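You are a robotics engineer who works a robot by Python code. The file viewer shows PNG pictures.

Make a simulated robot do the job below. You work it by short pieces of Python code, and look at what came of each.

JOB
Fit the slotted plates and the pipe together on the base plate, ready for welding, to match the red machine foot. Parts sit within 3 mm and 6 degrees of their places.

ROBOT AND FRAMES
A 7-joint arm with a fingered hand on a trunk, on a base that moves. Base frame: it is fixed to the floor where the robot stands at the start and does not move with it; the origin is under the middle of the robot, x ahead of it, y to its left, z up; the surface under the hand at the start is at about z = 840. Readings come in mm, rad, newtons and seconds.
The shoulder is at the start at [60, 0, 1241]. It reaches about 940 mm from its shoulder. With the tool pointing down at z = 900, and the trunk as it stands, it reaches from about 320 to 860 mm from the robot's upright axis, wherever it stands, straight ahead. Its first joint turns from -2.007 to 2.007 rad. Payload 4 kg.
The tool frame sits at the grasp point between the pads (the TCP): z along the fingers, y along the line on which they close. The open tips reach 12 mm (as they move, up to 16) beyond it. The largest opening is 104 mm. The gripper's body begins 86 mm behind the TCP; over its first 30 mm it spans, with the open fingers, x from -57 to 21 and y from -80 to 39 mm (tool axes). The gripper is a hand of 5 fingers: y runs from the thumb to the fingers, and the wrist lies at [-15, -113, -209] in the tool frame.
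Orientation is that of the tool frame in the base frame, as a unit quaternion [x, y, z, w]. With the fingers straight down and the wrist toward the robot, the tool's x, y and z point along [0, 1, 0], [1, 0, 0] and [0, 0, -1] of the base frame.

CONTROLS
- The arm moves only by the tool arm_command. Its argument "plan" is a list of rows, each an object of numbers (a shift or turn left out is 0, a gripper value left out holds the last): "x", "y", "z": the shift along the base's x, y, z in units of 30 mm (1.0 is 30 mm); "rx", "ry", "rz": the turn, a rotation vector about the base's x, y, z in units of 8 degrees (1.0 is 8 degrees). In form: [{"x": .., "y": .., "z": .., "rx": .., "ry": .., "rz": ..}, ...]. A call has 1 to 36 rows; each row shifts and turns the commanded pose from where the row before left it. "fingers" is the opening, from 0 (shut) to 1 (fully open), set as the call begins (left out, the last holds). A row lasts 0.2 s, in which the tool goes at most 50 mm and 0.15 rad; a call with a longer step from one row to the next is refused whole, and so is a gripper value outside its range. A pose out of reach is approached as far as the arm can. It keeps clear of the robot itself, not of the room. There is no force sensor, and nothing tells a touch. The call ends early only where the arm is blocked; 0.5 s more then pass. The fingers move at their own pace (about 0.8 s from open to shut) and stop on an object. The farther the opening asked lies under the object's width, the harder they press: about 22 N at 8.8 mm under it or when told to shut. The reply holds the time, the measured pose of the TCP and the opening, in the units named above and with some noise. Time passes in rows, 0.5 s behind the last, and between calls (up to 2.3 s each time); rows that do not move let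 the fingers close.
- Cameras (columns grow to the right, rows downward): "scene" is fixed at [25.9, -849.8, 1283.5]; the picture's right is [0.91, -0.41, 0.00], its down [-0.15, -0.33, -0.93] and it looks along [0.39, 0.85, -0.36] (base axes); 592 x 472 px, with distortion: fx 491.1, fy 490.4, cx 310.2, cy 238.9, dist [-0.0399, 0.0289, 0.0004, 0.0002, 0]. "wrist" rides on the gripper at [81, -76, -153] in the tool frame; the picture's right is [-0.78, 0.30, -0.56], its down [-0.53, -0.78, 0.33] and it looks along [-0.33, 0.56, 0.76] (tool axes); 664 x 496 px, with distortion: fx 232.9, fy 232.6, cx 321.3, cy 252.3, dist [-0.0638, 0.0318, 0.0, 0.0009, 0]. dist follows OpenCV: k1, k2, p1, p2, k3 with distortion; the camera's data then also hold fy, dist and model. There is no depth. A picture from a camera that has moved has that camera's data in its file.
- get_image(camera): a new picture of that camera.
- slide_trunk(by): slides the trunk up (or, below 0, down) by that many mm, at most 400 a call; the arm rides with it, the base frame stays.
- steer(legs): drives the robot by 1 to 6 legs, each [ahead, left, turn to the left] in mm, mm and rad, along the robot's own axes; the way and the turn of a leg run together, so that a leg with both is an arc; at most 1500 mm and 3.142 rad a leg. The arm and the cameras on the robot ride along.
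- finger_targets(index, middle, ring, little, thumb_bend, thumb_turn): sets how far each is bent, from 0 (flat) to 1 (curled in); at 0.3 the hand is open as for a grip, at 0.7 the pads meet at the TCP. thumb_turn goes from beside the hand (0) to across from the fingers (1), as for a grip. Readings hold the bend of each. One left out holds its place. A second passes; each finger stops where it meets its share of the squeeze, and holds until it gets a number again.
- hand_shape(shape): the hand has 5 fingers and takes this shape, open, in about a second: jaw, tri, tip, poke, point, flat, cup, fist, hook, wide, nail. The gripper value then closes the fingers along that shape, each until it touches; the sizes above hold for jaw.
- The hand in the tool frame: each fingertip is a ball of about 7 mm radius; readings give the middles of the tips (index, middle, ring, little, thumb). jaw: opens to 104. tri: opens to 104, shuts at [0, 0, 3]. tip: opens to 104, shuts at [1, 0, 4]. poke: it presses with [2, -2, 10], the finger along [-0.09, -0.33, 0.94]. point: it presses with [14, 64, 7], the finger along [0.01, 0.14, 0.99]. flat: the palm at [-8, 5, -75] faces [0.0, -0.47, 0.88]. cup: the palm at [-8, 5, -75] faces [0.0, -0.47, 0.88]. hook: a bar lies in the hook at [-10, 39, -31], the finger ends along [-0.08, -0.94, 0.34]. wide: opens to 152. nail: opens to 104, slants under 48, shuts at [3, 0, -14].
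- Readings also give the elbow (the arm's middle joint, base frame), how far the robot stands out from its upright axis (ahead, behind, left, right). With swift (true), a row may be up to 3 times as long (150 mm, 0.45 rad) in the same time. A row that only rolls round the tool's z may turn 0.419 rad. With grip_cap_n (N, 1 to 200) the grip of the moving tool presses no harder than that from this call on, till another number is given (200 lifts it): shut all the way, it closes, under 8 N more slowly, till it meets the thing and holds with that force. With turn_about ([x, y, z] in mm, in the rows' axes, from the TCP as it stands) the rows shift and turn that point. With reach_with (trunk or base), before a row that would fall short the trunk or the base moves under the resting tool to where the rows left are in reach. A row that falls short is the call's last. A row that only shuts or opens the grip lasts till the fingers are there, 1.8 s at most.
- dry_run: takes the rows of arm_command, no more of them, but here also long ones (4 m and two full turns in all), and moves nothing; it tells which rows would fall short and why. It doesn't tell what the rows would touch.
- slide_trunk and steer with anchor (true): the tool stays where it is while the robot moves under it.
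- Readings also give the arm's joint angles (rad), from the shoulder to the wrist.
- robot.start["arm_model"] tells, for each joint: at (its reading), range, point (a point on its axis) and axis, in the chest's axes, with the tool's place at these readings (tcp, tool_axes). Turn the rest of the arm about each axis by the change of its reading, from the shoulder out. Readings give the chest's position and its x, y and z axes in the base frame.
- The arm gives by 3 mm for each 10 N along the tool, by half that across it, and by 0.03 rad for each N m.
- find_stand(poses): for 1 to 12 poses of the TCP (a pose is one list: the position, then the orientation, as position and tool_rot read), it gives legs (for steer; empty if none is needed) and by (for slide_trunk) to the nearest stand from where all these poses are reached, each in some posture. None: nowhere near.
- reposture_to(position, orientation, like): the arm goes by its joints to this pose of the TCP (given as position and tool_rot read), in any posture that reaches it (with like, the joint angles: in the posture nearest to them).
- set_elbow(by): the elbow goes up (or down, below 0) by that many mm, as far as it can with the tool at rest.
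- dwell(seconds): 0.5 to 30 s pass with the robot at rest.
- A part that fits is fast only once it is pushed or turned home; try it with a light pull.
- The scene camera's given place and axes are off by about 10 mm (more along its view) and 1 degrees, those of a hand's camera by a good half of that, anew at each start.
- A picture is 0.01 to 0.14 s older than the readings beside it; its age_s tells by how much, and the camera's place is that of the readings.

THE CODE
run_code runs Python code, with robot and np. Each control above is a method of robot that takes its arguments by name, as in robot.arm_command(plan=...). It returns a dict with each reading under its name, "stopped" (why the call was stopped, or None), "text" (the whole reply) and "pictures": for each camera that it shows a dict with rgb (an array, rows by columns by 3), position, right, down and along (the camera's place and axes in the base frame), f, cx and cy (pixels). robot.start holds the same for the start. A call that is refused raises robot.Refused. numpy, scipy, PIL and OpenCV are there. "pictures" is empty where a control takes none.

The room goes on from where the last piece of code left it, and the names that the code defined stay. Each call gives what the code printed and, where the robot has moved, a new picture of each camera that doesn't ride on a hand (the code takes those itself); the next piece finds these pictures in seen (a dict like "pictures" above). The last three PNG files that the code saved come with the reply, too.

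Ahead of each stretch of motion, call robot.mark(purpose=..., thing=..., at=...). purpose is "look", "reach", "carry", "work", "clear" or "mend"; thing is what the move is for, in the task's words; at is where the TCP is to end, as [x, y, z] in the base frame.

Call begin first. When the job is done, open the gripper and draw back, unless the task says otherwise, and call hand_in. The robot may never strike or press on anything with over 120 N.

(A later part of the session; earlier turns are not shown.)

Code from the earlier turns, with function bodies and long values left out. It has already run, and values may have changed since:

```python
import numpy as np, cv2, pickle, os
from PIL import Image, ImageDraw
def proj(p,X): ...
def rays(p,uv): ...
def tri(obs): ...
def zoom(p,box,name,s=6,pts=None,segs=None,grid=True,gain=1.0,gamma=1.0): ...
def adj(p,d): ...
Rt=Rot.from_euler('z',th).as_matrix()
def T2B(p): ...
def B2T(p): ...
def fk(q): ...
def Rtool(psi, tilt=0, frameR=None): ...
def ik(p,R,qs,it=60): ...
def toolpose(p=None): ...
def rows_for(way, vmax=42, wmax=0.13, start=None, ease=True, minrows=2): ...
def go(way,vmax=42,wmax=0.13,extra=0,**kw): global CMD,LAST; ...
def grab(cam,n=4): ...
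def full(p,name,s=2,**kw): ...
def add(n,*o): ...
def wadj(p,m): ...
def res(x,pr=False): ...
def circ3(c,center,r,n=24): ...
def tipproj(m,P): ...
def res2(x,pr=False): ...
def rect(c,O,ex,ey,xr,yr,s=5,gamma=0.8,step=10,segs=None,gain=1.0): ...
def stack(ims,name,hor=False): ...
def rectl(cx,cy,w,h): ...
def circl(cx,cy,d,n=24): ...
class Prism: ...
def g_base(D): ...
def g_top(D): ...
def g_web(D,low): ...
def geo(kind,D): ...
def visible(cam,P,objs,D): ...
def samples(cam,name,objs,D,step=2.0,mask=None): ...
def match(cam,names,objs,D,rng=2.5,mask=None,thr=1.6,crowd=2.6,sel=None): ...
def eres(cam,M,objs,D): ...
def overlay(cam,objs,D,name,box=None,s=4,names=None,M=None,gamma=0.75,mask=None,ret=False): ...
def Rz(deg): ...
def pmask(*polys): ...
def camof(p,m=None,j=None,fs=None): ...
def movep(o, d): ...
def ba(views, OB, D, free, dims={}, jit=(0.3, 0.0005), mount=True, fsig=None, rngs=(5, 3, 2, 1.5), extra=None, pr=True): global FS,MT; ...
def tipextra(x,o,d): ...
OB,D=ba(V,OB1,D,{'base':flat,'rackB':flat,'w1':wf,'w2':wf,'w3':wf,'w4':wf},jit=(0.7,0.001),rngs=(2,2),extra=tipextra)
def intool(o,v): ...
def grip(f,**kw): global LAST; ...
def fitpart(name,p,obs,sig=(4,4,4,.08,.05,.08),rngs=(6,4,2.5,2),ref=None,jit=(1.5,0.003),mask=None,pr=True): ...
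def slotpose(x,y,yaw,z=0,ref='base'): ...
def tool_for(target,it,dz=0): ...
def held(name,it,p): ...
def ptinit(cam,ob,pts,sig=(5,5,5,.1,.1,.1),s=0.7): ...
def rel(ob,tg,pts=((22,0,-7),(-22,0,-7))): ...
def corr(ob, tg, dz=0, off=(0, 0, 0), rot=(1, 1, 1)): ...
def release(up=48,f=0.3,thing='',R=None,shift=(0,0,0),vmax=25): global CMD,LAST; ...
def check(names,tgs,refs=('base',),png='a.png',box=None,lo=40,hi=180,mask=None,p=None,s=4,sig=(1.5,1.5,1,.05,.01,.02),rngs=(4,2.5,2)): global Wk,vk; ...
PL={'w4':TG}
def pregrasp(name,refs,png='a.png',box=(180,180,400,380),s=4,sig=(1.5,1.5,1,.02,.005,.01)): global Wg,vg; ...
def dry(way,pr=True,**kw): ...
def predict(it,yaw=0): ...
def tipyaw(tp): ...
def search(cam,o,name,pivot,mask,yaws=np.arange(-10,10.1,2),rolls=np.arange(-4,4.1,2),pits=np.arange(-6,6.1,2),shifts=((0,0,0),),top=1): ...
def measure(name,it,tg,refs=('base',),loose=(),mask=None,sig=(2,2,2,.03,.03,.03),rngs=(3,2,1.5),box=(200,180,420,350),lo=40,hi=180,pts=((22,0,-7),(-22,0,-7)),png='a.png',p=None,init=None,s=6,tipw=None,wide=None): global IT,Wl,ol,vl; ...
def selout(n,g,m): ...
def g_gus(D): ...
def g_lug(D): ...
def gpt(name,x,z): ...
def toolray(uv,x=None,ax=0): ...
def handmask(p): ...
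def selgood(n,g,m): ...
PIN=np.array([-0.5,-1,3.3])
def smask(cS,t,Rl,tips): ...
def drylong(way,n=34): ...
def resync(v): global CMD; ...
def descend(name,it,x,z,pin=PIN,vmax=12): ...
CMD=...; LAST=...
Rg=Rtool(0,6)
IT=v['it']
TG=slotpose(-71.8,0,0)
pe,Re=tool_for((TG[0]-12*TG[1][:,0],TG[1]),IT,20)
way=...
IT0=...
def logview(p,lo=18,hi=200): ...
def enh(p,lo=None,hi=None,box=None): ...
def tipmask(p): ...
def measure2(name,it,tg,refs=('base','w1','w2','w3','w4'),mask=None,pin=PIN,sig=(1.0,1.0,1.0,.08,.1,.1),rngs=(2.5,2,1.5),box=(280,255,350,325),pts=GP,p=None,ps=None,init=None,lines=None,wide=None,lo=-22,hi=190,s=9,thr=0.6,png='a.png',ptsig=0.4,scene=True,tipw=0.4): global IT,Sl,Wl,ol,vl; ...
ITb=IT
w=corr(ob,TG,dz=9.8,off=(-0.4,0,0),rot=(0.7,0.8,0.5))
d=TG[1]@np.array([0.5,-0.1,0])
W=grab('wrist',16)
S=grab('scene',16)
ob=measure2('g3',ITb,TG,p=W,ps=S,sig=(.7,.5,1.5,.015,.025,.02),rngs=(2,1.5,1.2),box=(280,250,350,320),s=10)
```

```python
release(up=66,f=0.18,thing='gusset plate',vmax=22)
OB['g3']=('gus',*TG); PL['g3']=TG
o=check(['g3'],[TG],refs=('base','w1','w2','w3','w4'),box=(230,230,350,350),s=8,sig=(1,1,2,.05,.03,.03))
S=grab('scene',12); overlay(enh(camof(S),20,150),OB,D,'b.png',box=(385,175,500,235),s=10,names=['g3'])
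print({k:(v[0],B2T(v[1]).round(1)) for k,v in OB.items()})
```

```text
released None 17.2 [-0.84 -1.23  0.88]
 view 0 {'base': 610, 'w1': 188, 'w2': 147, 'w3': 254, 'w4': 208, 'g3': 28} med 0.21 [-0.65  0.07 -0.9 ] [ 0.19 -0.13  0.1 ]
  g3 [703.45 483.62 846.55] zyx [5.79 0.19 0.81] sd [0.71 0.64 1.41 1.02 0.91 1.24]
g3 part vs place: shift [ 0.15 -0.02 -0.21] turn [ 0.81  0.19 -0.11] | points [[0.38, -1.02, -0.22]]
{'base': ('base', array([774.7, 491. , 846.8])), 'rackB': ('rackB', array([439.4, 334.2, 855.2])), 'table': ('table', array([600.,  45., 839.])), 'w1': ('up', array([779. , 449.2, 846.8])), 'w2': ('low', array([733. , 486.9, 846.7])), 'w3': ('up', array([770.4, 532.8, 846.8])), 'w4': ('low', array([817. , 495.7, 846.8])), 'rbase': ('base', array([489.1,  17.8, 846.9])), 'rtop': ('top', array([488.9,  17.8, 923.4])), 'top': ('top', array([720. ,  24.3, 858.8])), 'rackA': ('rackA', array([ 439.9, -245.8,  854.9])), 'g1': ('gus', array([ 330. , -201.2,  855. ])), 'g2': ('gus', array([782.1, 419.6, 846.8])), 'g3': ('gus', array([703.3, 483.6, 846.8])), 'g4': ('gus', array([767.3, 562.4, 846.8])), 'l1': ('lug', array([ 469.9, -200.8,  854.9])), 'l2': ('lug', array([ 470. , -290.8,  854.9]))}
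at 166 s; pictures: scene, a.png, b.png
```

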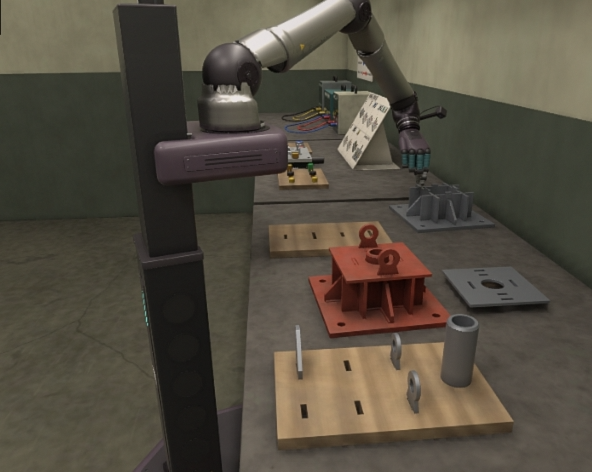

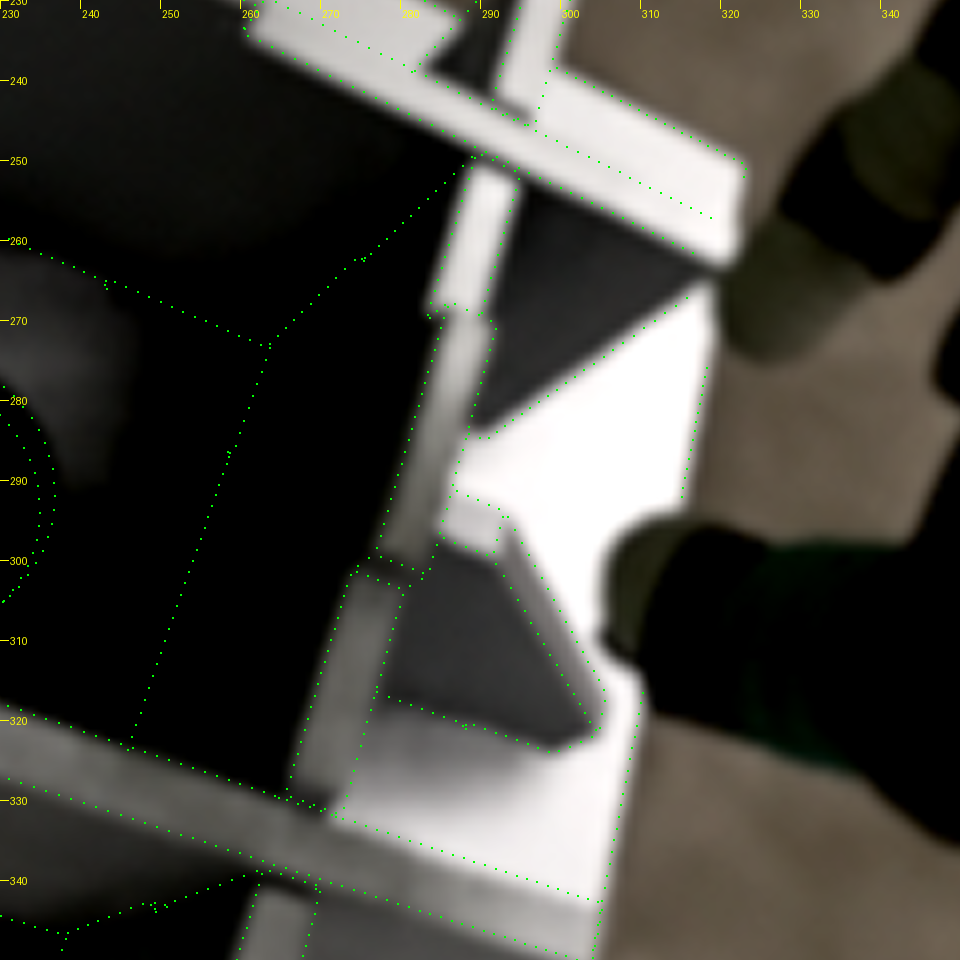

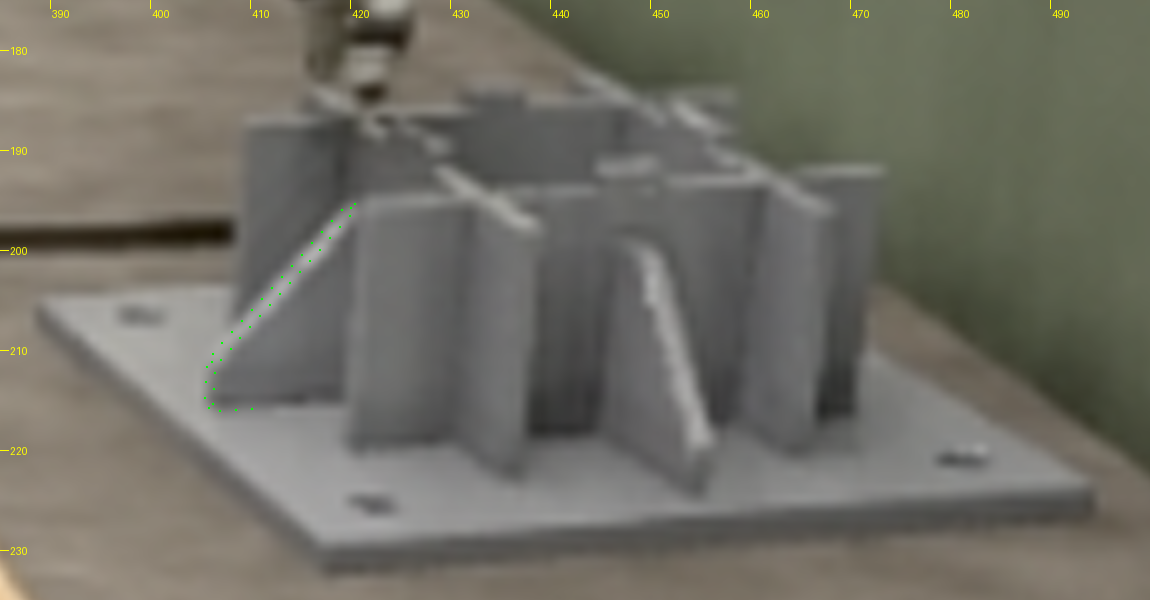

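```python
print(B2T(OB['g1'][2][:,0]), 'Rg',Rg, 'Re', Re)
print('IT0',IT0)
print(way)
```

```text
[ 0.  1. -0.] Rg [[ 0.32  0.95  0.03]
 [ 0.94 -0.32  0.1 ]
 [ 0.1   0.   -0.99]] Re [[ 0.97 -0.22  0.08]
 [-0.21 -0.97 -0.1 ]
 [ 0.1   0.08 -0.99]]
IT0 (array([-11.72,  -1.25,  41.27]), array([[ 0.99,  0.01,  0.1 ],
       [ 0.01, -1.  ,  0.08],
       [ 0.1 , -0.08, -0.99]]))
[(array([ 317.9 , -311.92,  915.2 ]), array([[ 0.32,  0.95,  0.03],
       [ 0.94, -0.32,  0.1 ],
       [ 0.1 ,  0.  , -0.99]])), (array([ 323.63, -307.54,  982.2 ]), array([[ 0.32,  0.95,  0.03],
       [ 0.94, -0.32,  0.1 ],
       [ 0.1 ,  0.  , -0.99]])), (array([ 441.16, -193.32, 1055.  ]), array([[ 0.62,  0.78,  0.07],
       [ 0.77, -0.63,  0.08],
       [ 0.1 ,  0.  , -0.99]])), (array([ 645.65,   64.33, 1030.  ]), array([[ 0.97,  0.23,  0.1 ],
       [ 0.23, -0.97,  0.02],
       [ 0.1 ,  0.  , -0.99]])), (array([777.84, 223.31, 953.97]), array([[ 0.98, -0.19,  0.1 ],
       [-0.19, -0.98, -0.02],
       [ 0.1 ,  0.  , -0.99]])), (array([818.08, 232.78, 908.97]), array([[ 0.97, -0.22,  0.08],
       [-0.21, -0.97, -0.1 ],
       [ 0.1 ,  0.08, -0.99]]))]
at 166 s; pictures: none, as the robot has not moved
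```

```python
Rg=Rtool(0,2)
pg=gpt('g1',6.5,39.5)-Rg@PIN
print(B2T(pg),B2T(CMD[0]))
reach=[(T2B(np.array([680,440,1000.])),Rtool(-88,4)),(T2B(np.array([560,220,1055.])),Rtool(-60,3)),(T2B(np.array([410,-60,1050.])),Rtool(-22,2)),(pg+[0,0,75]+T2B(np.array([2,8,0.])),Rg),(pg+[0,0,30],Rg)]
dry(reach)
TG=slotpose(71.8,0,180)
it0=(PIN-(Rg.T@OB['g1'][2])@np.array([6.5,0,39.5]),Rg.T@OB['g1'][2])
pe,Re=tool_for(TG,it0,85)
print(B2T(pe),Rt.T@Re)
carry=[(pg+[0,0,25],Rg),(pg+[0,0,90]+T2B(np.array([5,5,0.])),Rg),(T2B(np.array([470,-40,1058.])),Rtool(25,2)),(T2B(np.array([690,280,1040.])),Rtool(70,2)),(pe+[0,0,10]-T2B(np.array([12,25,0.])),Rtool(93,2)),(pe,Re)]
drylong(reach+[(pg,Rg)]+carry+[tool_for(TG,it0,0)])
```

```text
[ 330.97 -194.28  897.77] [711.34 485.34 951.48]
23 every row is in reach
[839.18 498.68 974.58] [[-0.99 -0.1  -0.03]
 [-0.1   0.99 -0.  ]
 [ 0.03 -0.   -1.  ]]
49 25 every row is in reach
at 166 s; pictures: scene
```

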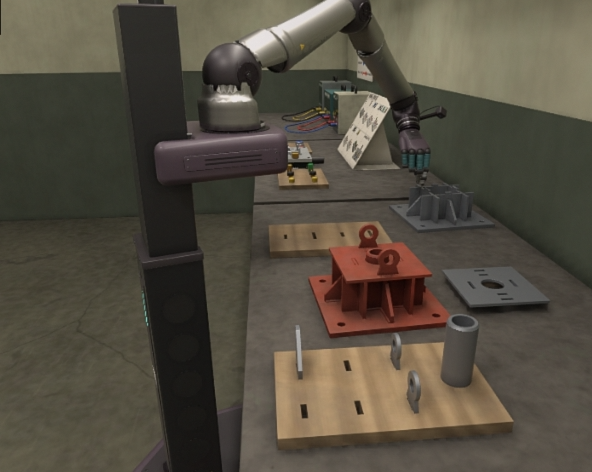

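```python
robot.mark(purpose='reach',thing='gusset plate',at=pg.round().tolist())
go(reach,fingers=0.26)
it=pregrasp('g1',('rackA',),box=(220,200,400,380),s=5)
q=(PIN-it[0])@it[1]; print('pinch in part',q)
```

```text
rows 23 stopped None | err [-1.35 -1.15 -1.6 ] [ 0.03  0.05 -0.03] | at [ 329.62 -195.43  926.16] grip 23.4 q [1.695, 0.967, -0.305, 1.731, -1.927, -0.983, 0.62]
 view 0 {'rackA': 110, 'g1': 51} med 0.04 [ 0.7  -0.79  0.29] [-0.07 -0.02  0.  ]
  g1 [ 329.92 -201.08  854.87] zyx [89.76 -0.01  0.03] sd [0.65 0.49 0.89 0.43 0.27 0.51]
in tool [-7.11 -0.4  71.49] [[0.999, 0.004, 0.034], [0.004, -1.0, -0.0], [0.034, 0.0, -0.999]]
pinch in part [ 4.29  0.61 68.38]
at 171 s; pictures: scene, a.png
```

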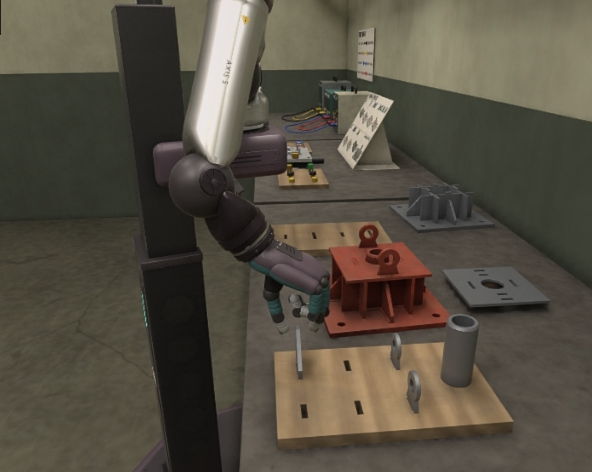

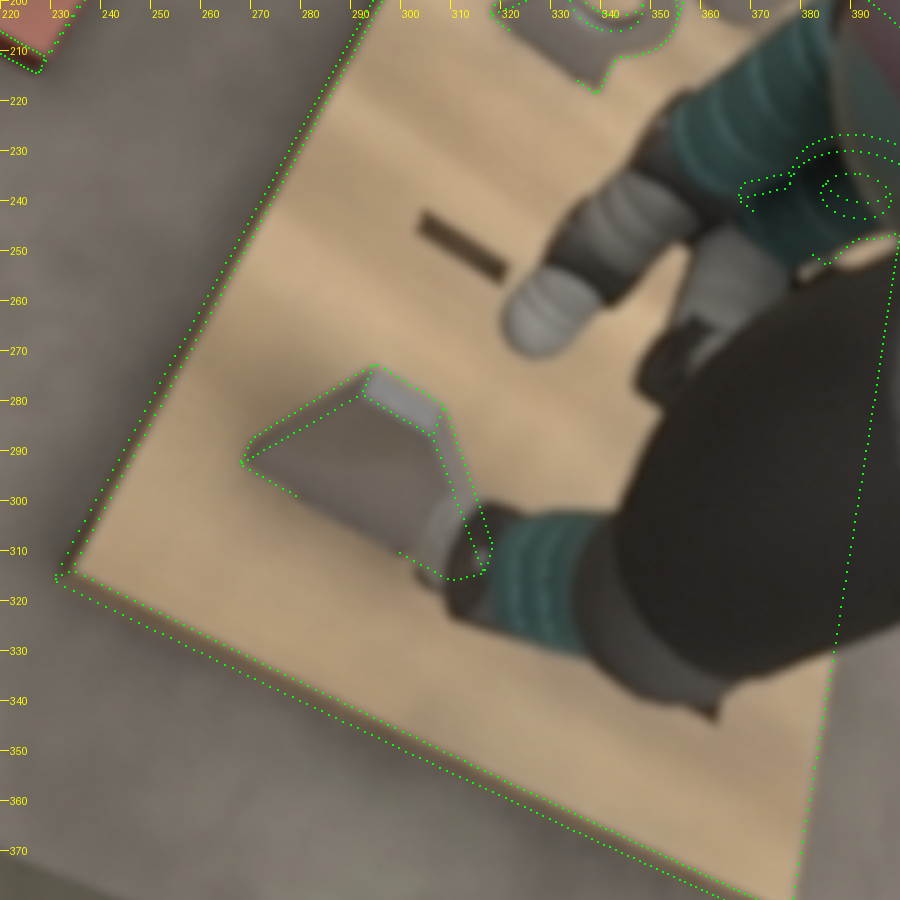

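```python
WgA=Wg; vgA=vg
IT0=descend('g1',it,6.8,38.0)
grip(0,grip_cap_n=10)
Wp=grab('wrist',8)
pg=CMD[0].copy()
pe,Re=tool_for(TG,IT0,86); pe=pe+TG[1]@np.array([-8,0,0])
carry=[(pg+[0,0,22],Rg),(pg+[0,0,90]+T2B(np.array([5,5,0.])),Rg),(T2B(np.array([470,-40,1058.])),Rtool(25,2)),(T2B(np.array([690,280,1040.])),Rtool(70,2)),(pe+[0,0,14]-T2B(np.array([14,30,0.])),Rtool(93,2)),(pe,Re)]
print(B2T(pe))
if dry(carry,vmax=40):
    robot.mark(purpose='carry',thing='gusset plate',at=tool_for(TG,IT0,0)[0].round().tolist())
    go(carry[:1],vmax=9)
    go(carry[1:],vmax=40)
    W=grab('wrist',16); S=grab('scene',16)
    ob=measure2('g1',IT0,TG,p=W,ps=S,wide={},box=(280,245,360,325),s=9)
```

```text
rows 5 stopped None | err [-2.89  0.31 -1.65] [ 0.12 -0.02 -0.18] | at [ 328.7  -191.47  895.74] grip 23.4 q [1.707, 1.04, -0.286, 1.714, -1.881, -0.956, 0.564]
grip 1.4 [[1.9, 8.2, 3.5], [-8.6, -3.1, -54.0], [-24.7, -7.6, -60.8], [-36.2, -8.2, -67.3], [0.1, -7.8, 2.8]] [0.68, 0.97, 0.99, 1.0, 0.7, 1.0] stopped None at [ 328.58 -191.67  895.85] t 175.6
[846.84 499.47 974.08]
26 every row is in reach
rows 4 stopped None | err [-1.86 -1.09 -1.29] [-0.02 -0.01 -0.08] | at [ 329.73 -192.86  918.1 ] grip 2.2 q [1.693, 0.988, -0.309, 1.733, -1.906, -0.981, 0.597]
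rows 26 stopped None | err [-1.64  1.37 -1.51] [-0.02 -0.14 -0.13] | at [845.2  500.84 972.57] grip 2.7 q [0.094, 1.354, 0.051, 0.607, -2.496, -1.192, 1.47]
search [(np.float64(0.0407), -6.0, 2.0, -6.0, (0, 0, 0)), (np.float64(0.0403), -8.0, 2.0, -4.0, (0, 0, 0)), (np.float64(0.0402), -8.0, 0.0, -6.0, (0, 0, 0))]
n 61 6 x [ 0.15 -2.15  1.03  2.82 -5.73 -0.22] sd [0.2  0.25 0.45 0.17 0.24 0.53] sd at tab [0.23 0.21 0.45] jit [ 0.15 -1.85 -1.76]
part vs place: shift [-2.86 -0.54 83.71] turn [ 2.62 -5.54 -0.4 ] | points [[-2.16, -0.3, 84.91], [-2.05, -0.08, 82.6], [-8.39, -3.32, 85.89]]
tips in part [[9.4, -6.8, 36.3], [8.9, 9.5, 36.9]]
at 183 s; pictures: scene, a.png, b.png
```

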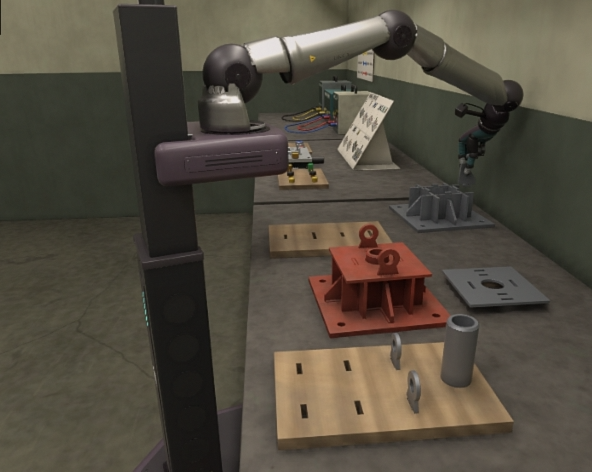

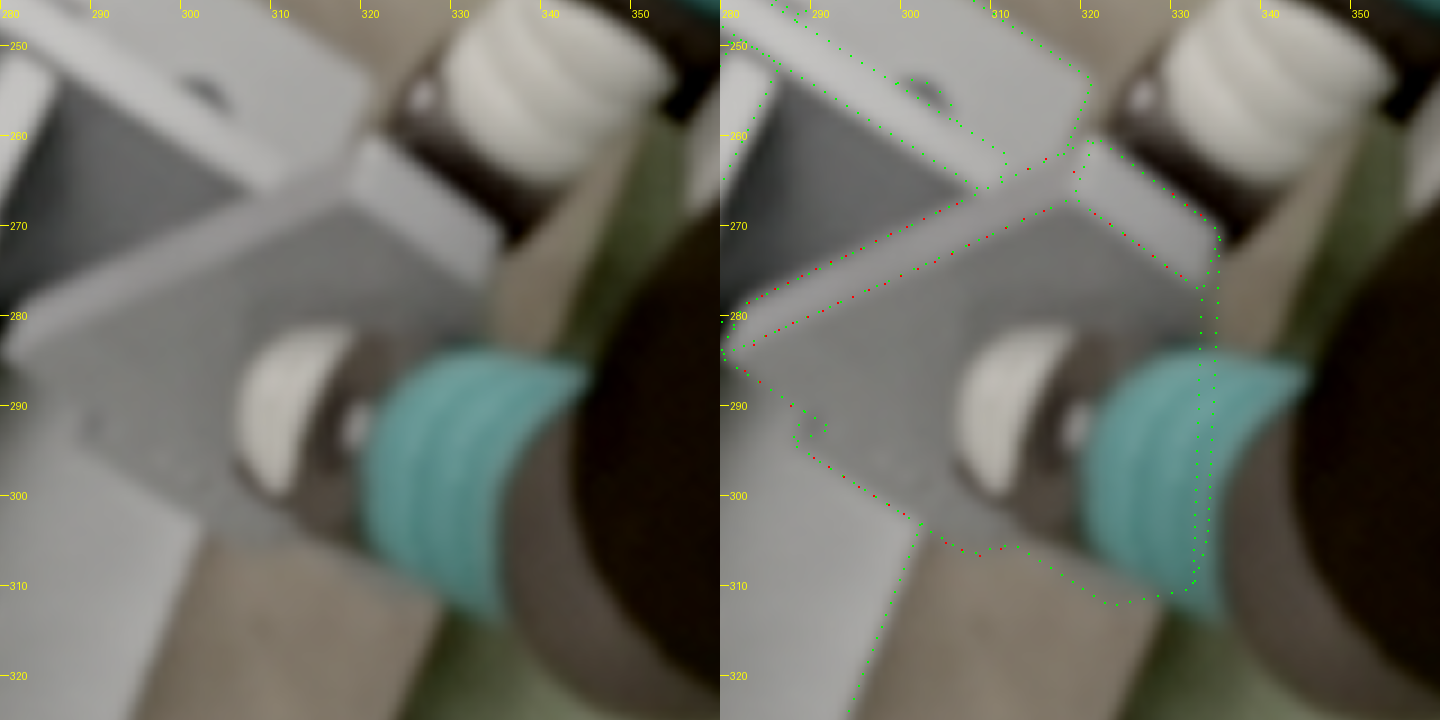

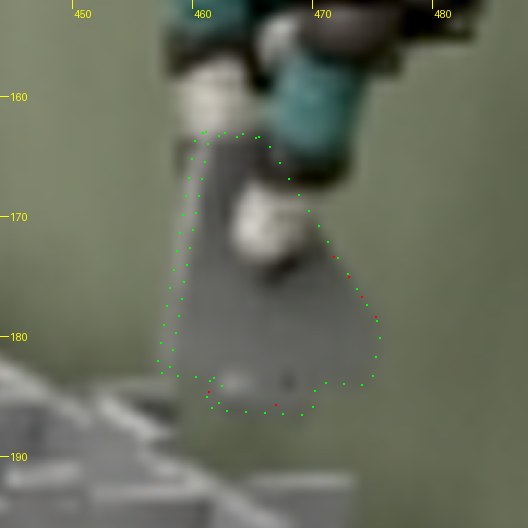

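```python
IT1=IT
w1=corr(ob,TG,dz=66,off=(-7,0,0),rot=(1,0.9,1)); w2=corr(ob,TG,dz=11,off=(-6,0,0),rot=(1,0.9,1))
print(B2T(w2[0]),Rt.T@w2[1])
if dry([w1,w2],vmax=14,wmax=0.05): go([w1,w2],vmax=14,wmax=0.05,extra=1)
W=grab('wrist',16); S=grab('scene',16)
ob=measure2('g1',IT1,TG,p=W,ps=S,sig=(.5,.4,.5,.012,.02,.015),rngs=(1.5,1.2),box=(280,250,350,320),s=10)
```

```text
[846.47 496.86 901.  ] [[-0.99 -0.12  0.05]
 [-0.11  0.99  0.05]
 [-0.05  0.04 -1.  ]]
8 every row is in reach
rows 9 stopped None | err [-2.09 -0.18  1.23] [-0.   -0.16 -0.09] | at [844.38 496.68 902.23] grip 2.7 q [0.103, 1.431, 0.028, 0.684, -2.361, -1.037, 1.25]
n 14 0 x [ 0.03  0.05 -0.02 -0.43 -0.07  0.72] sd [0.28 0.21 0.33 0.37 0.45 0.74] sd at tab [0.46 0.24 0.35] jit [ 0.47 -0.89 -1.52]
part vs place: shift [-5.34  0.53 13.99] turn [-0.36 -0.6   0.83] | points [[-5.26, 0.66, 14.12], [-5.26, 0.31, 13.87], [-5.94, 1.26, 14.26]]
tips in part [[9.8, -5.9, 36.0], [8.1, 9.0, 36.3]]
at 186 s; pictures: scene, a.png, b.png
```

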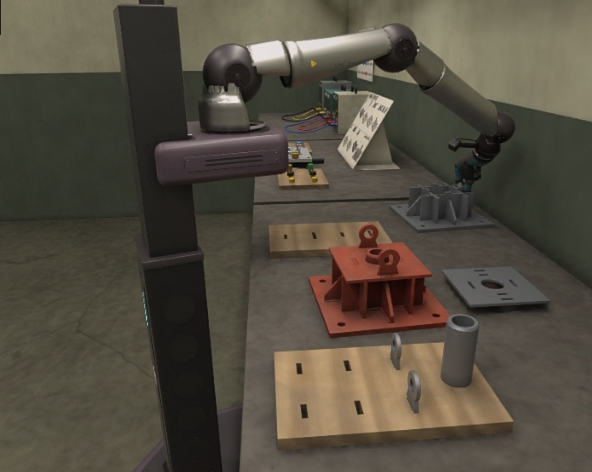

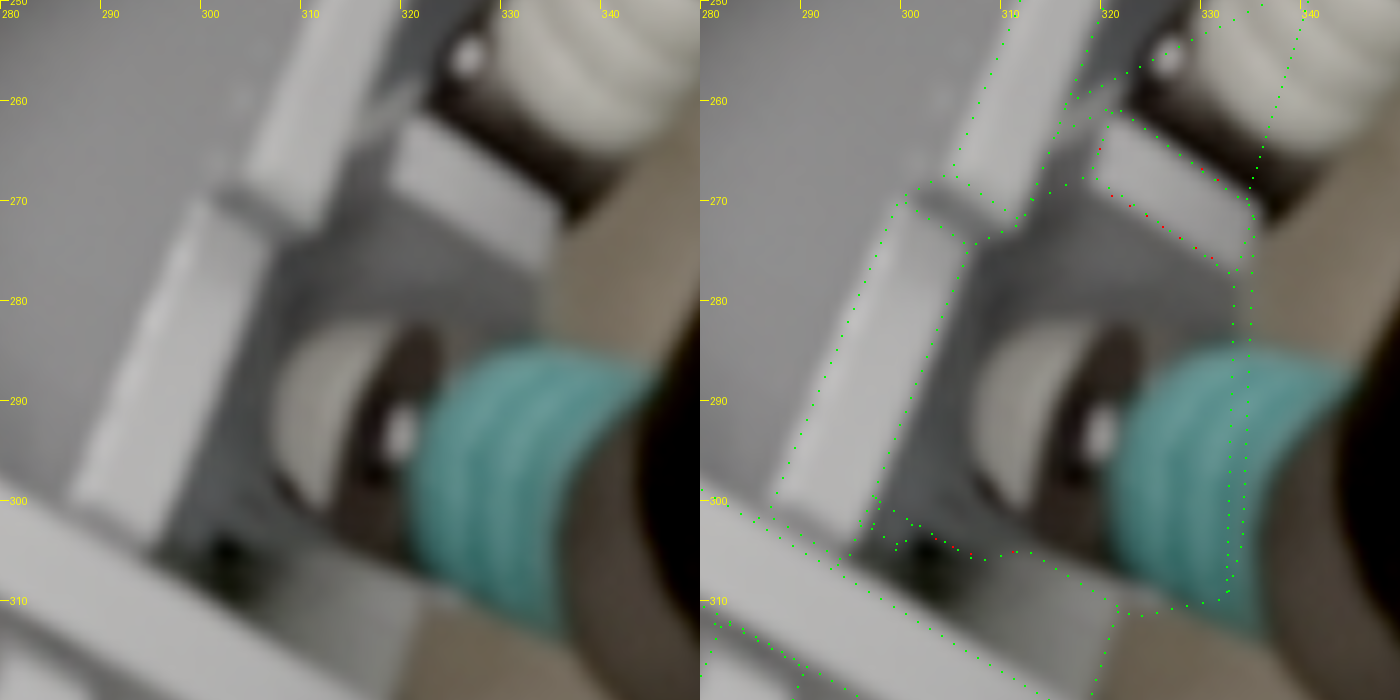

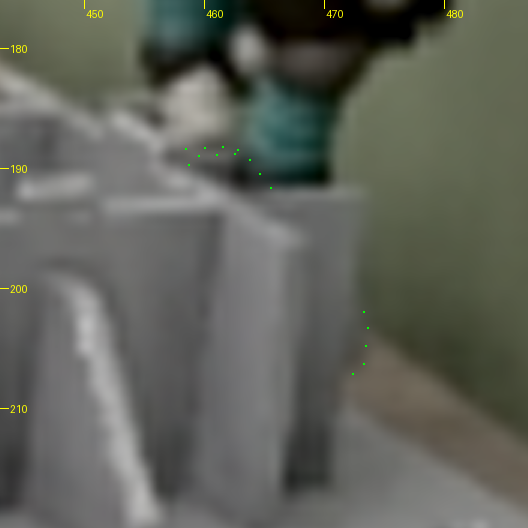

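```python
W=grab('wrist',40)
box=(288,288,330,320)
e=enh(W,25,120,box); 
im1=overlay(dict(vl['cam'],rgb=e['rgb']),ol,D,'a.png',box=box,s=16,gamma=1,ret=True); zoom(e,box,'a.png',s=16,gamma=1); stack([Image.open('a.png').copy(),im1],'a.png',True)
print(W['tips'][[0,4]], IT, IT1)
```

```text
[[ 2.9  6.9  4.3]
 [ 1.1 -8.   3.5]] (array([-4.49, -0.45, 40.61]), array([[ 1.  , -0.01, -0.07],
       [-0.  , -1.  ,  0.04],
       [-0.07, -0.04, -1.  ]])) (array([-4.59, -0.76, 40.59]), array([[ 1.  ,  0.01, -0.07],
       [ 0.01, -1.  ,  0.05],
       [-0.07, -0.05, -1.  ]]))
at 186 s; pictures: a.png
```

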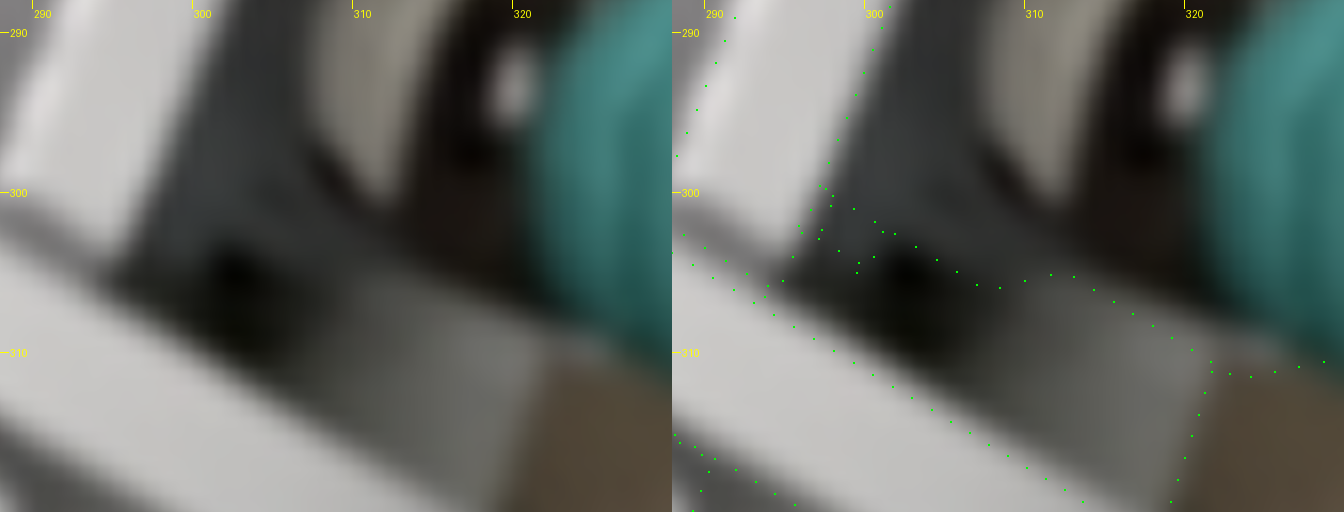

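```python
IT2=IT
w=corr(ob,TG,dz=10.0,off=(-0.3,0,0),rot=(0.6,0.5,0.4))
go([w],vmax=3.5,wmax=0.04,extra=1)
W=grab('wrist',24); S=grab('scene',16)
ob=measure2('g1',IT2,TG,p=W,ps=S,sig=(.3,.3,.3,.008,.012,.01),rngs=(1.5,1.2),box=(280,250,350,320),s=10,scene=False)
```

```text
rows 3 stopped None | err [-1.8  -1.8  -0.19] [0.17 0.24 0.26] | at [839.37 495.23 896.79] grip 2.7 q [0.103, 1.422, 0.031, 0.719, -2.354, -1.018, 1.23]
n 9 0 x [ 0.05 -0.04  0.03 -0.02  0.01  0.06] sd [0.24 0.18 0.24 0.39 0.57 0.54] sd at tab [0.47 0.35 0.27] jit [-0.08 -0.05 -0.92]
part vs place: shift [0.19 0.65 9.2 ] turn [-0.36 -0.65  0.85] | points [[0.27, 0.78, 9.34], [0.28, 0.42, 9.07], [-0.45, 1.38, 9.49]]
tips in part [[9.7, -5.9, 36.0], [8.1, 9.1, 36.3]]
at 186 s; pictures: scene, a.png
```

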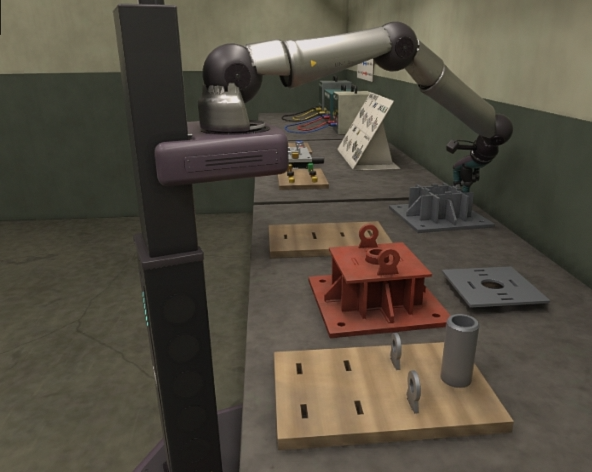

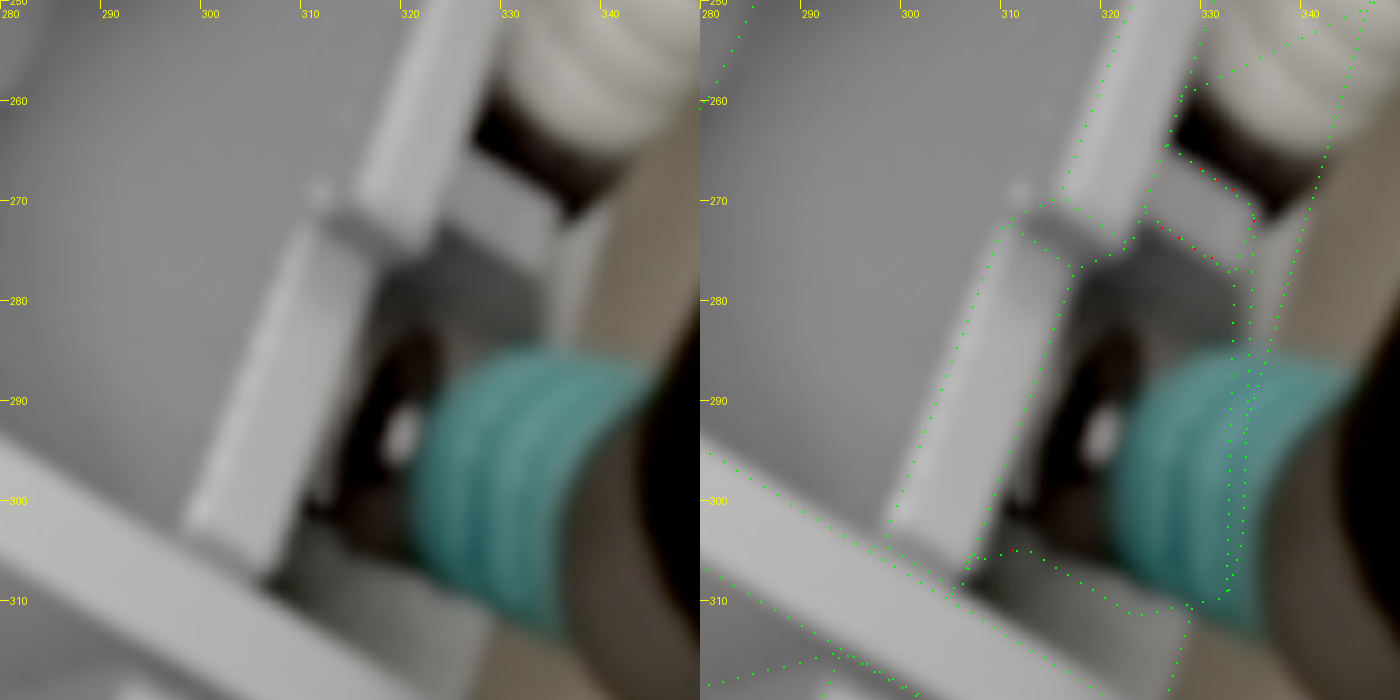

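```python
d=TG[1]@np.array([-0.25,-0.6,0])
go([(CMD[0]+d+[0,0,-0.5],CMD[1]),(CMD[0]+d+[0,0,-4.8],CMD[1])],vmax=1.6,extra=1)
W=grab('wrist',24)
ob=measure2('g1',IT2,TG,p=W,sig=(.5,.4,1.5,.008,.02,.01),rngs=(2,1.5,1.2),box=(280,250,350,320),s=10,scene=False)
```

```text
rows 6 stopped None | err [-1.62  1.7   3.2 ] [0.32 0.14 0.26] | at [839.73 499.35 895.39] grip 3.7 q [0.101, 1.433, 0.03, 0.705, -2.351, -1.019, 1.232]
n 1 0 x [-0.12  0.05  0.01  0.08  0.42 -0.06] sd [0.48 0.28 1.5  0.45 1.05 0.57] sd at tab [0.78 0.4  1.5 ] jit [-0.06 -2.11 -0.8 ]
part vs place: shift [-0.8  -1.1   7.79] turn [-0.33 -0.14  0.74] | points [[-0.79, -0.99, 7.82], [-0.78, -1.3, 7.76], [-0.95, -0.44, 7.85]]
tips in part [[10.0, -6.7, 36.8], [8.4, 9.6, 37.5]]
at 188 s; pictures: scene, a.png
```

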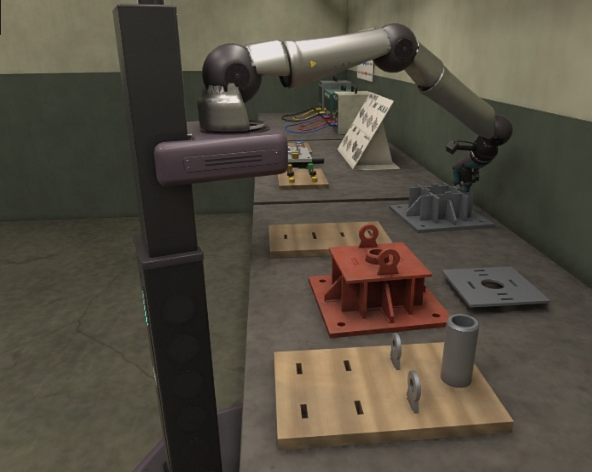

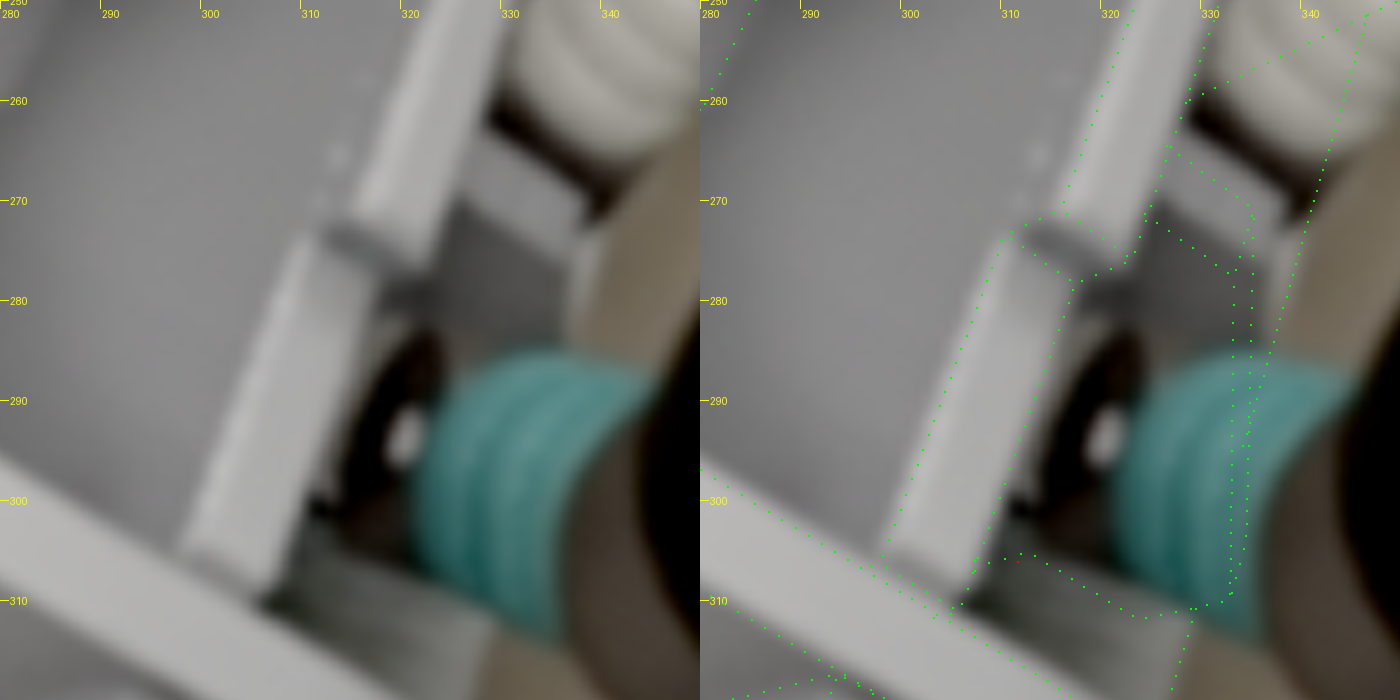

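```python
W=grab('wrist',48); S=grab('scene',32); Wst=W; vst=vl
box=(300,255,345,322)
e=enh(W,40,135,box)
oo=dict(OB); oo['g1']=('gus',TG[0]+[0,0,7.8],TG[1])
im1=overlay(dict(vl['cam'],rgb=e['rgb']),oo,D,'a.png',box=box,s=15,gamma=1,ret=True); zoom(e,box,'a.png',s=15,gamma=1); stack([Image.open('a.png').copy(),im1],'a.png',True)
box=(452,180,484,218)
e=enh(camof(S),60,125,box); im1=overlay(e,oo,D,'b.png',box=box,s=20,gamma=1,ret=True,names=['g1']); zoom(e,box,'b.png',s=20,gamma=1); stack([Image.open('b.png').copy(),im1],'b.png',True)
print(W['tips'][[0,4]],LAST['bend'])
```

```text
[[ 2.9  7.7  3.6]
 [ 1.2 -8.6  2.3]] [0.69, 1.0, 1.0, 1.0, 0.69, 1.0]
at 188 s; pictures: a.png, b.png
```

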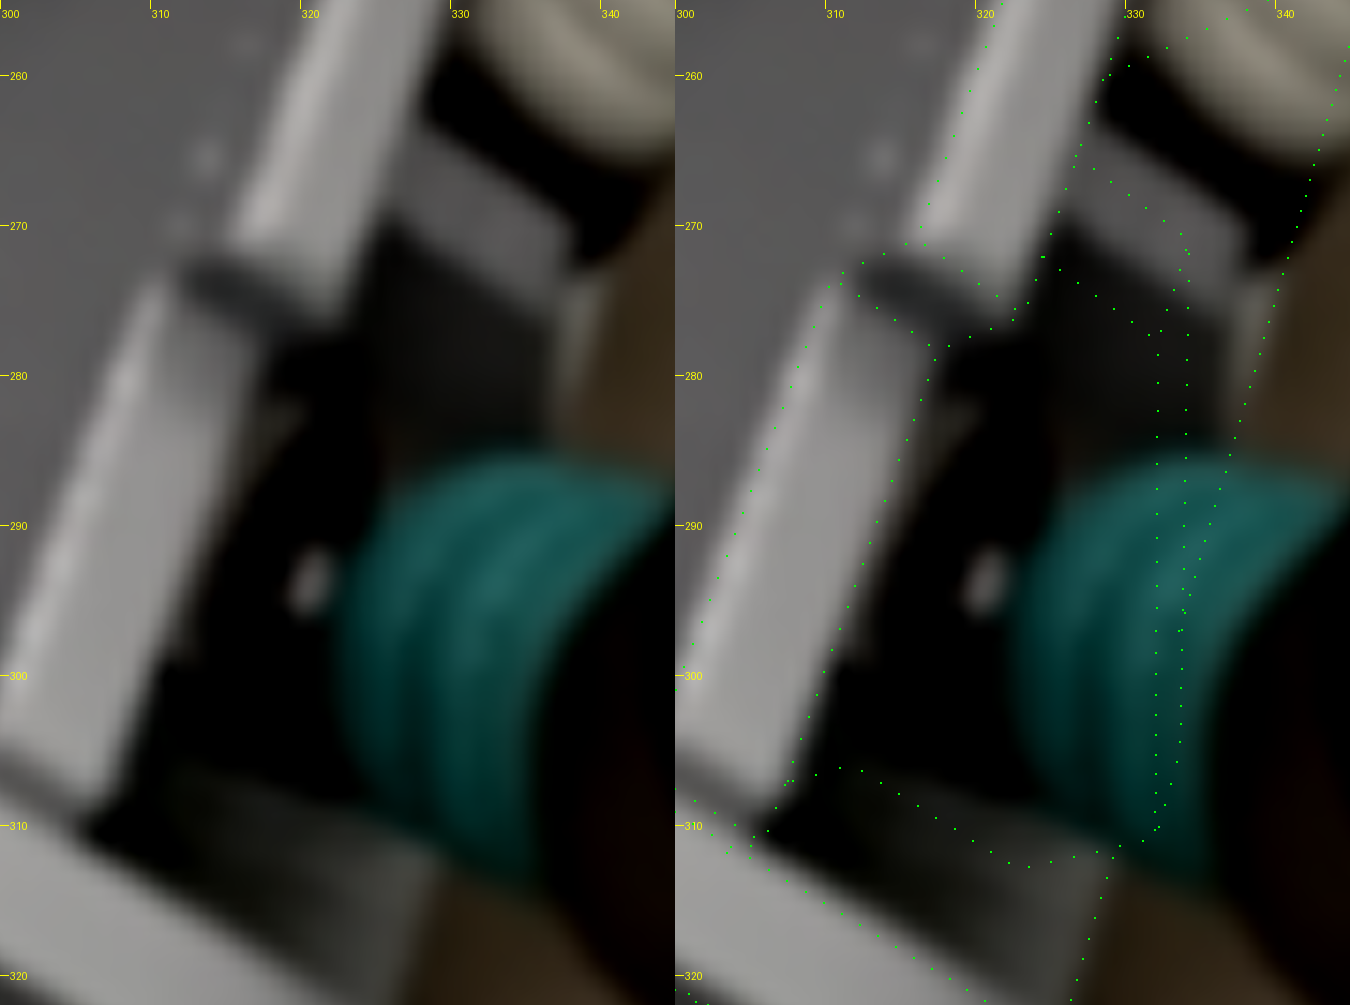

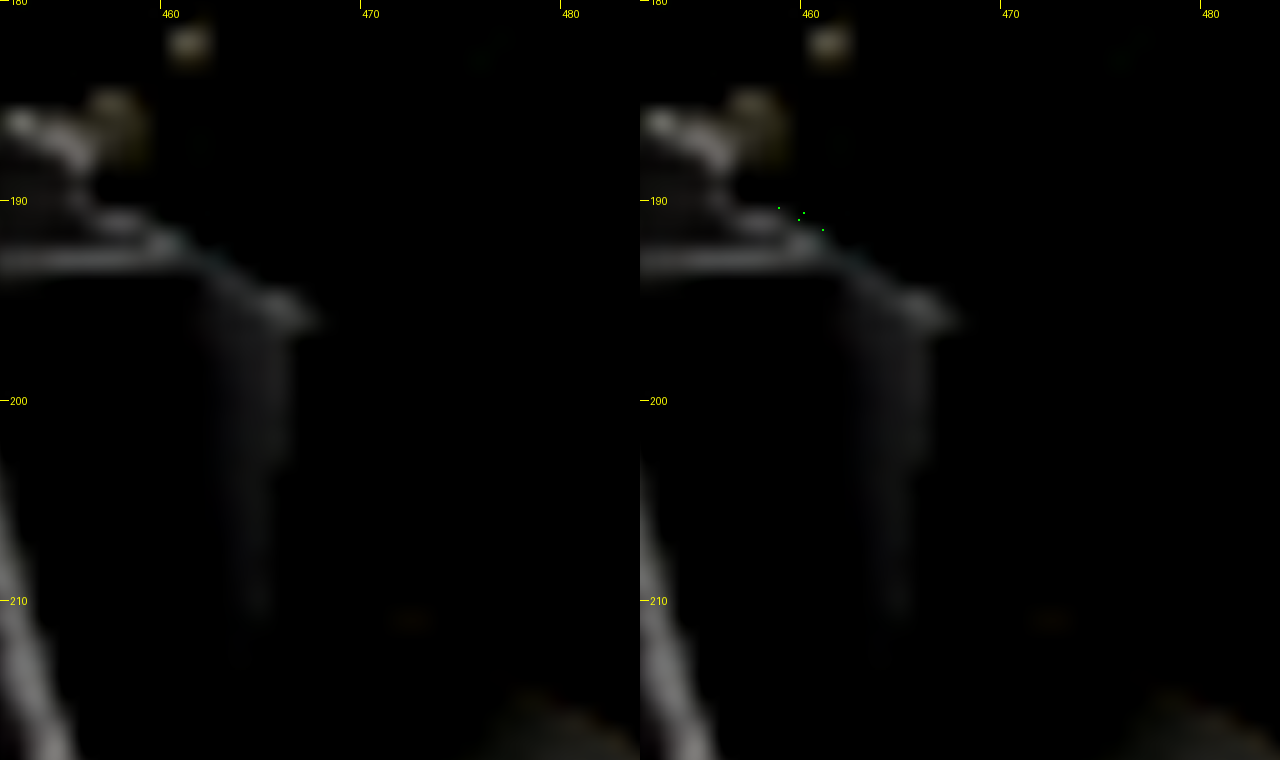

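```python
zoom(W,(250,170,450,370),'a.png',s=5,gamma=0.7)
zoom(S,(435,150,495,225),'b.png',s=14,gamma=0.7,gain=1.3)
_,_,t,Rl=intool(OB['base'],vl)
print('tcp in target frame',(t-TG[0])@TG[1]); print(TG[1].T@Rl)
print('tips',((t+W['tips']@Rl.T-TG[0])@TG[1]).round(1))
print('cam',(vl['cam']['position']-TG[0])@TG[1])
```

```text
tcp in target frame [ 6.4   0.36 48.  ]
[[ 1.    0.01 -0.06]
 [ 0.01 -1.   -0.05]
 [-0.06  0.05 -1.  ]]
tips [[  9.2  -7.5  44.6]
 [  0.4   4.8 106.6]
 [-14.7   7.1 114.7]
 [-26.8   9.9 119.1]
 [  7.4   8.8  45.2]]
cam [ 90.55  89.42 185.34]
at 188 s; pictures: a.png, b.png
```

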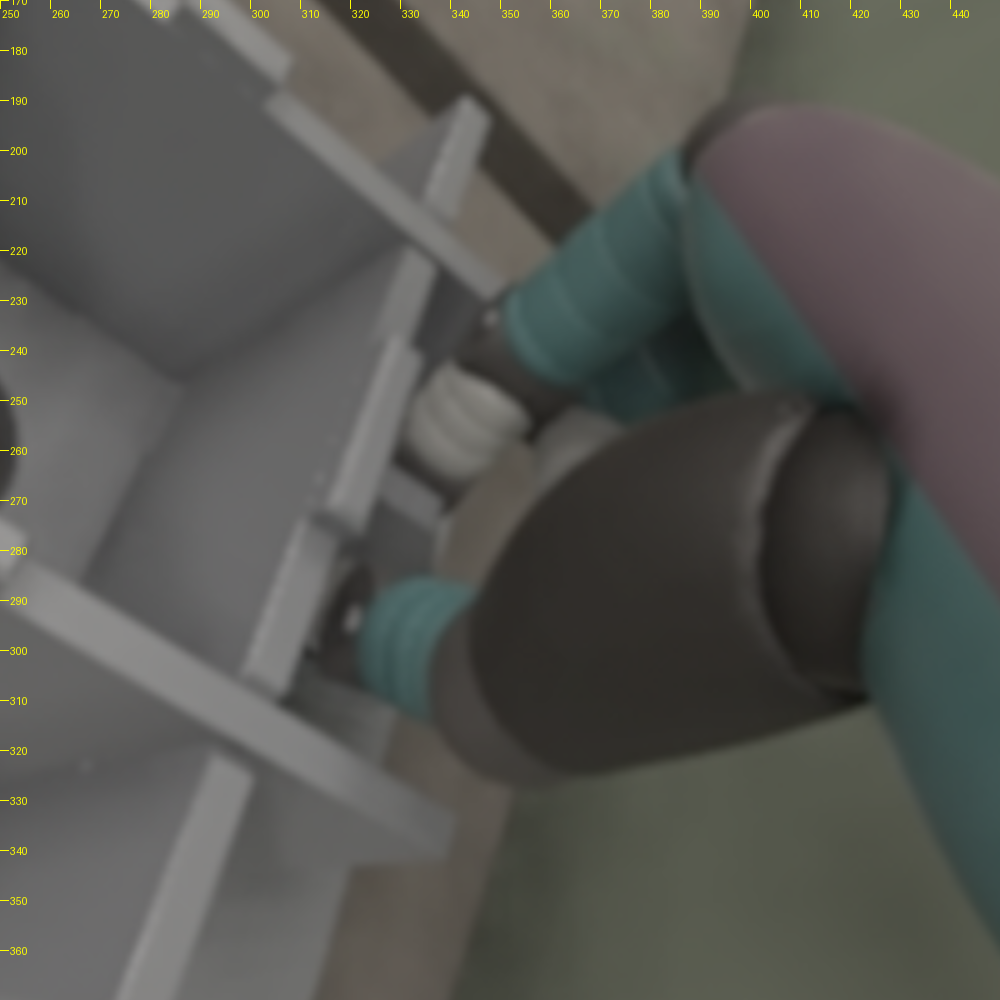

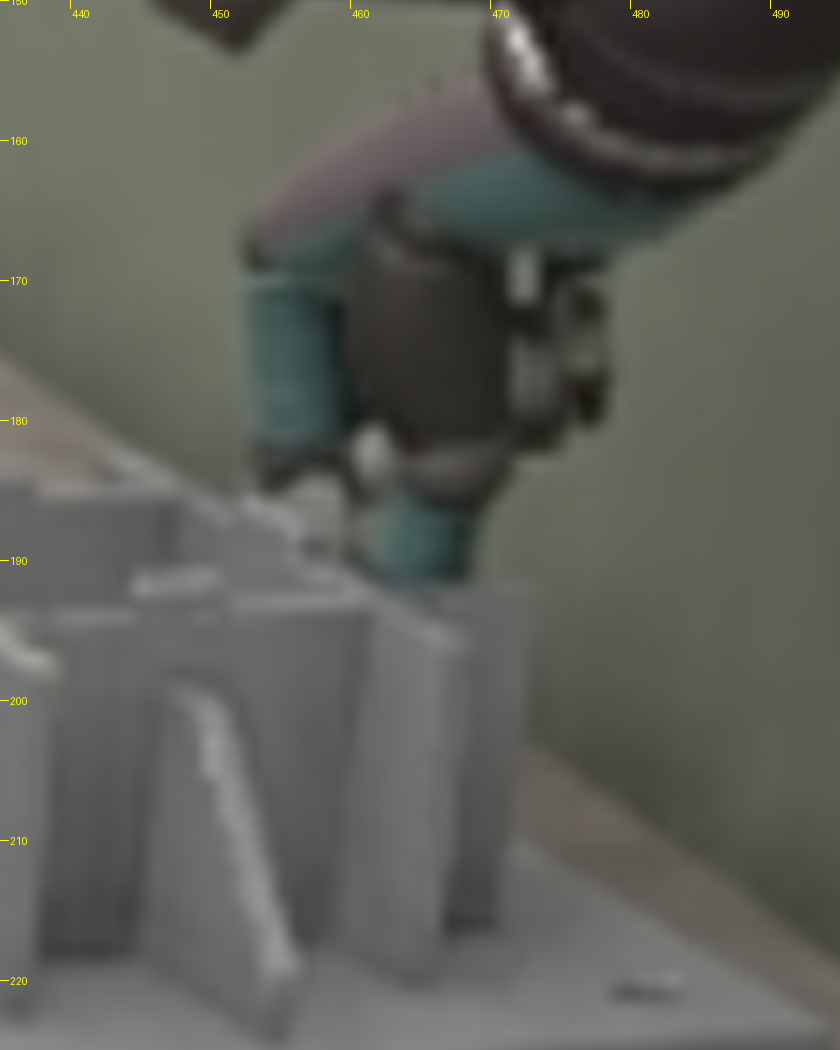

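```python
cs=camof(S); vs=dict(p=S,mask=smask(cs,t,Rl,W['tips']),names=['base','w1','w2','w3','w4']); ba([vs],OB,D,{},jit=(0.01,0.001),mount=False,rngs=(1.5,1.2),pr=False); cs=vs['cam']; cw=vl['cam']
def tri2(c1,u1,c2,u2):
    A=np.zeros((3,3)); b=np.zeros(3)
    for c,u in ((c1,u1),(c2,u2)):
        d=rays(c,np.array([u],float))[0]; d=d/np.linalg.norm(d); M=np.eye(3)-np.outer(d,d); A+=M; b+=M@c['position']
    X=np.linalg.solve(A,b); return X,proj(c1,X)[0]-u1,proj(c2,X)[0]-u2
for nm,uw,us in [('mid phalanx',(343,254),(457.3,187)),('prox low',(359,238),(455.8,180.5)),('prox high',(385,211),(455.8,171)),('thumb teal',(333,298),(465,189))]:
    X,e1,e2=tri2(cw,uw,cs,us); print(nm,((X-TG[0])@TG[1]).round(1),e1,e2, 'mm/px',np.linalg.norm(X-cw['position'])/233)
```

```text
mid phalanx [ 14.  -15.5  70.6] [-0.45 -0.49] [ 0.18 -0.03] mm/px 0.7436101161045517
prox low [ 17.7 -20.2  88.6] [-0.94 -1.03] [ 0.35 -0.05] mm/px 0.7010758036951261
prox high [ 20.9 -24.8 114.8] [1.54 1.84] [-0.55  0.05] mm/px 0.6492040128642345
thumb teal [12.7 23.2 74.6] [1.28 1.12] [-0.39  0.12] mm/px 0.6465040486070549
at 188 s; pictures: none, as the robot has not moved
```

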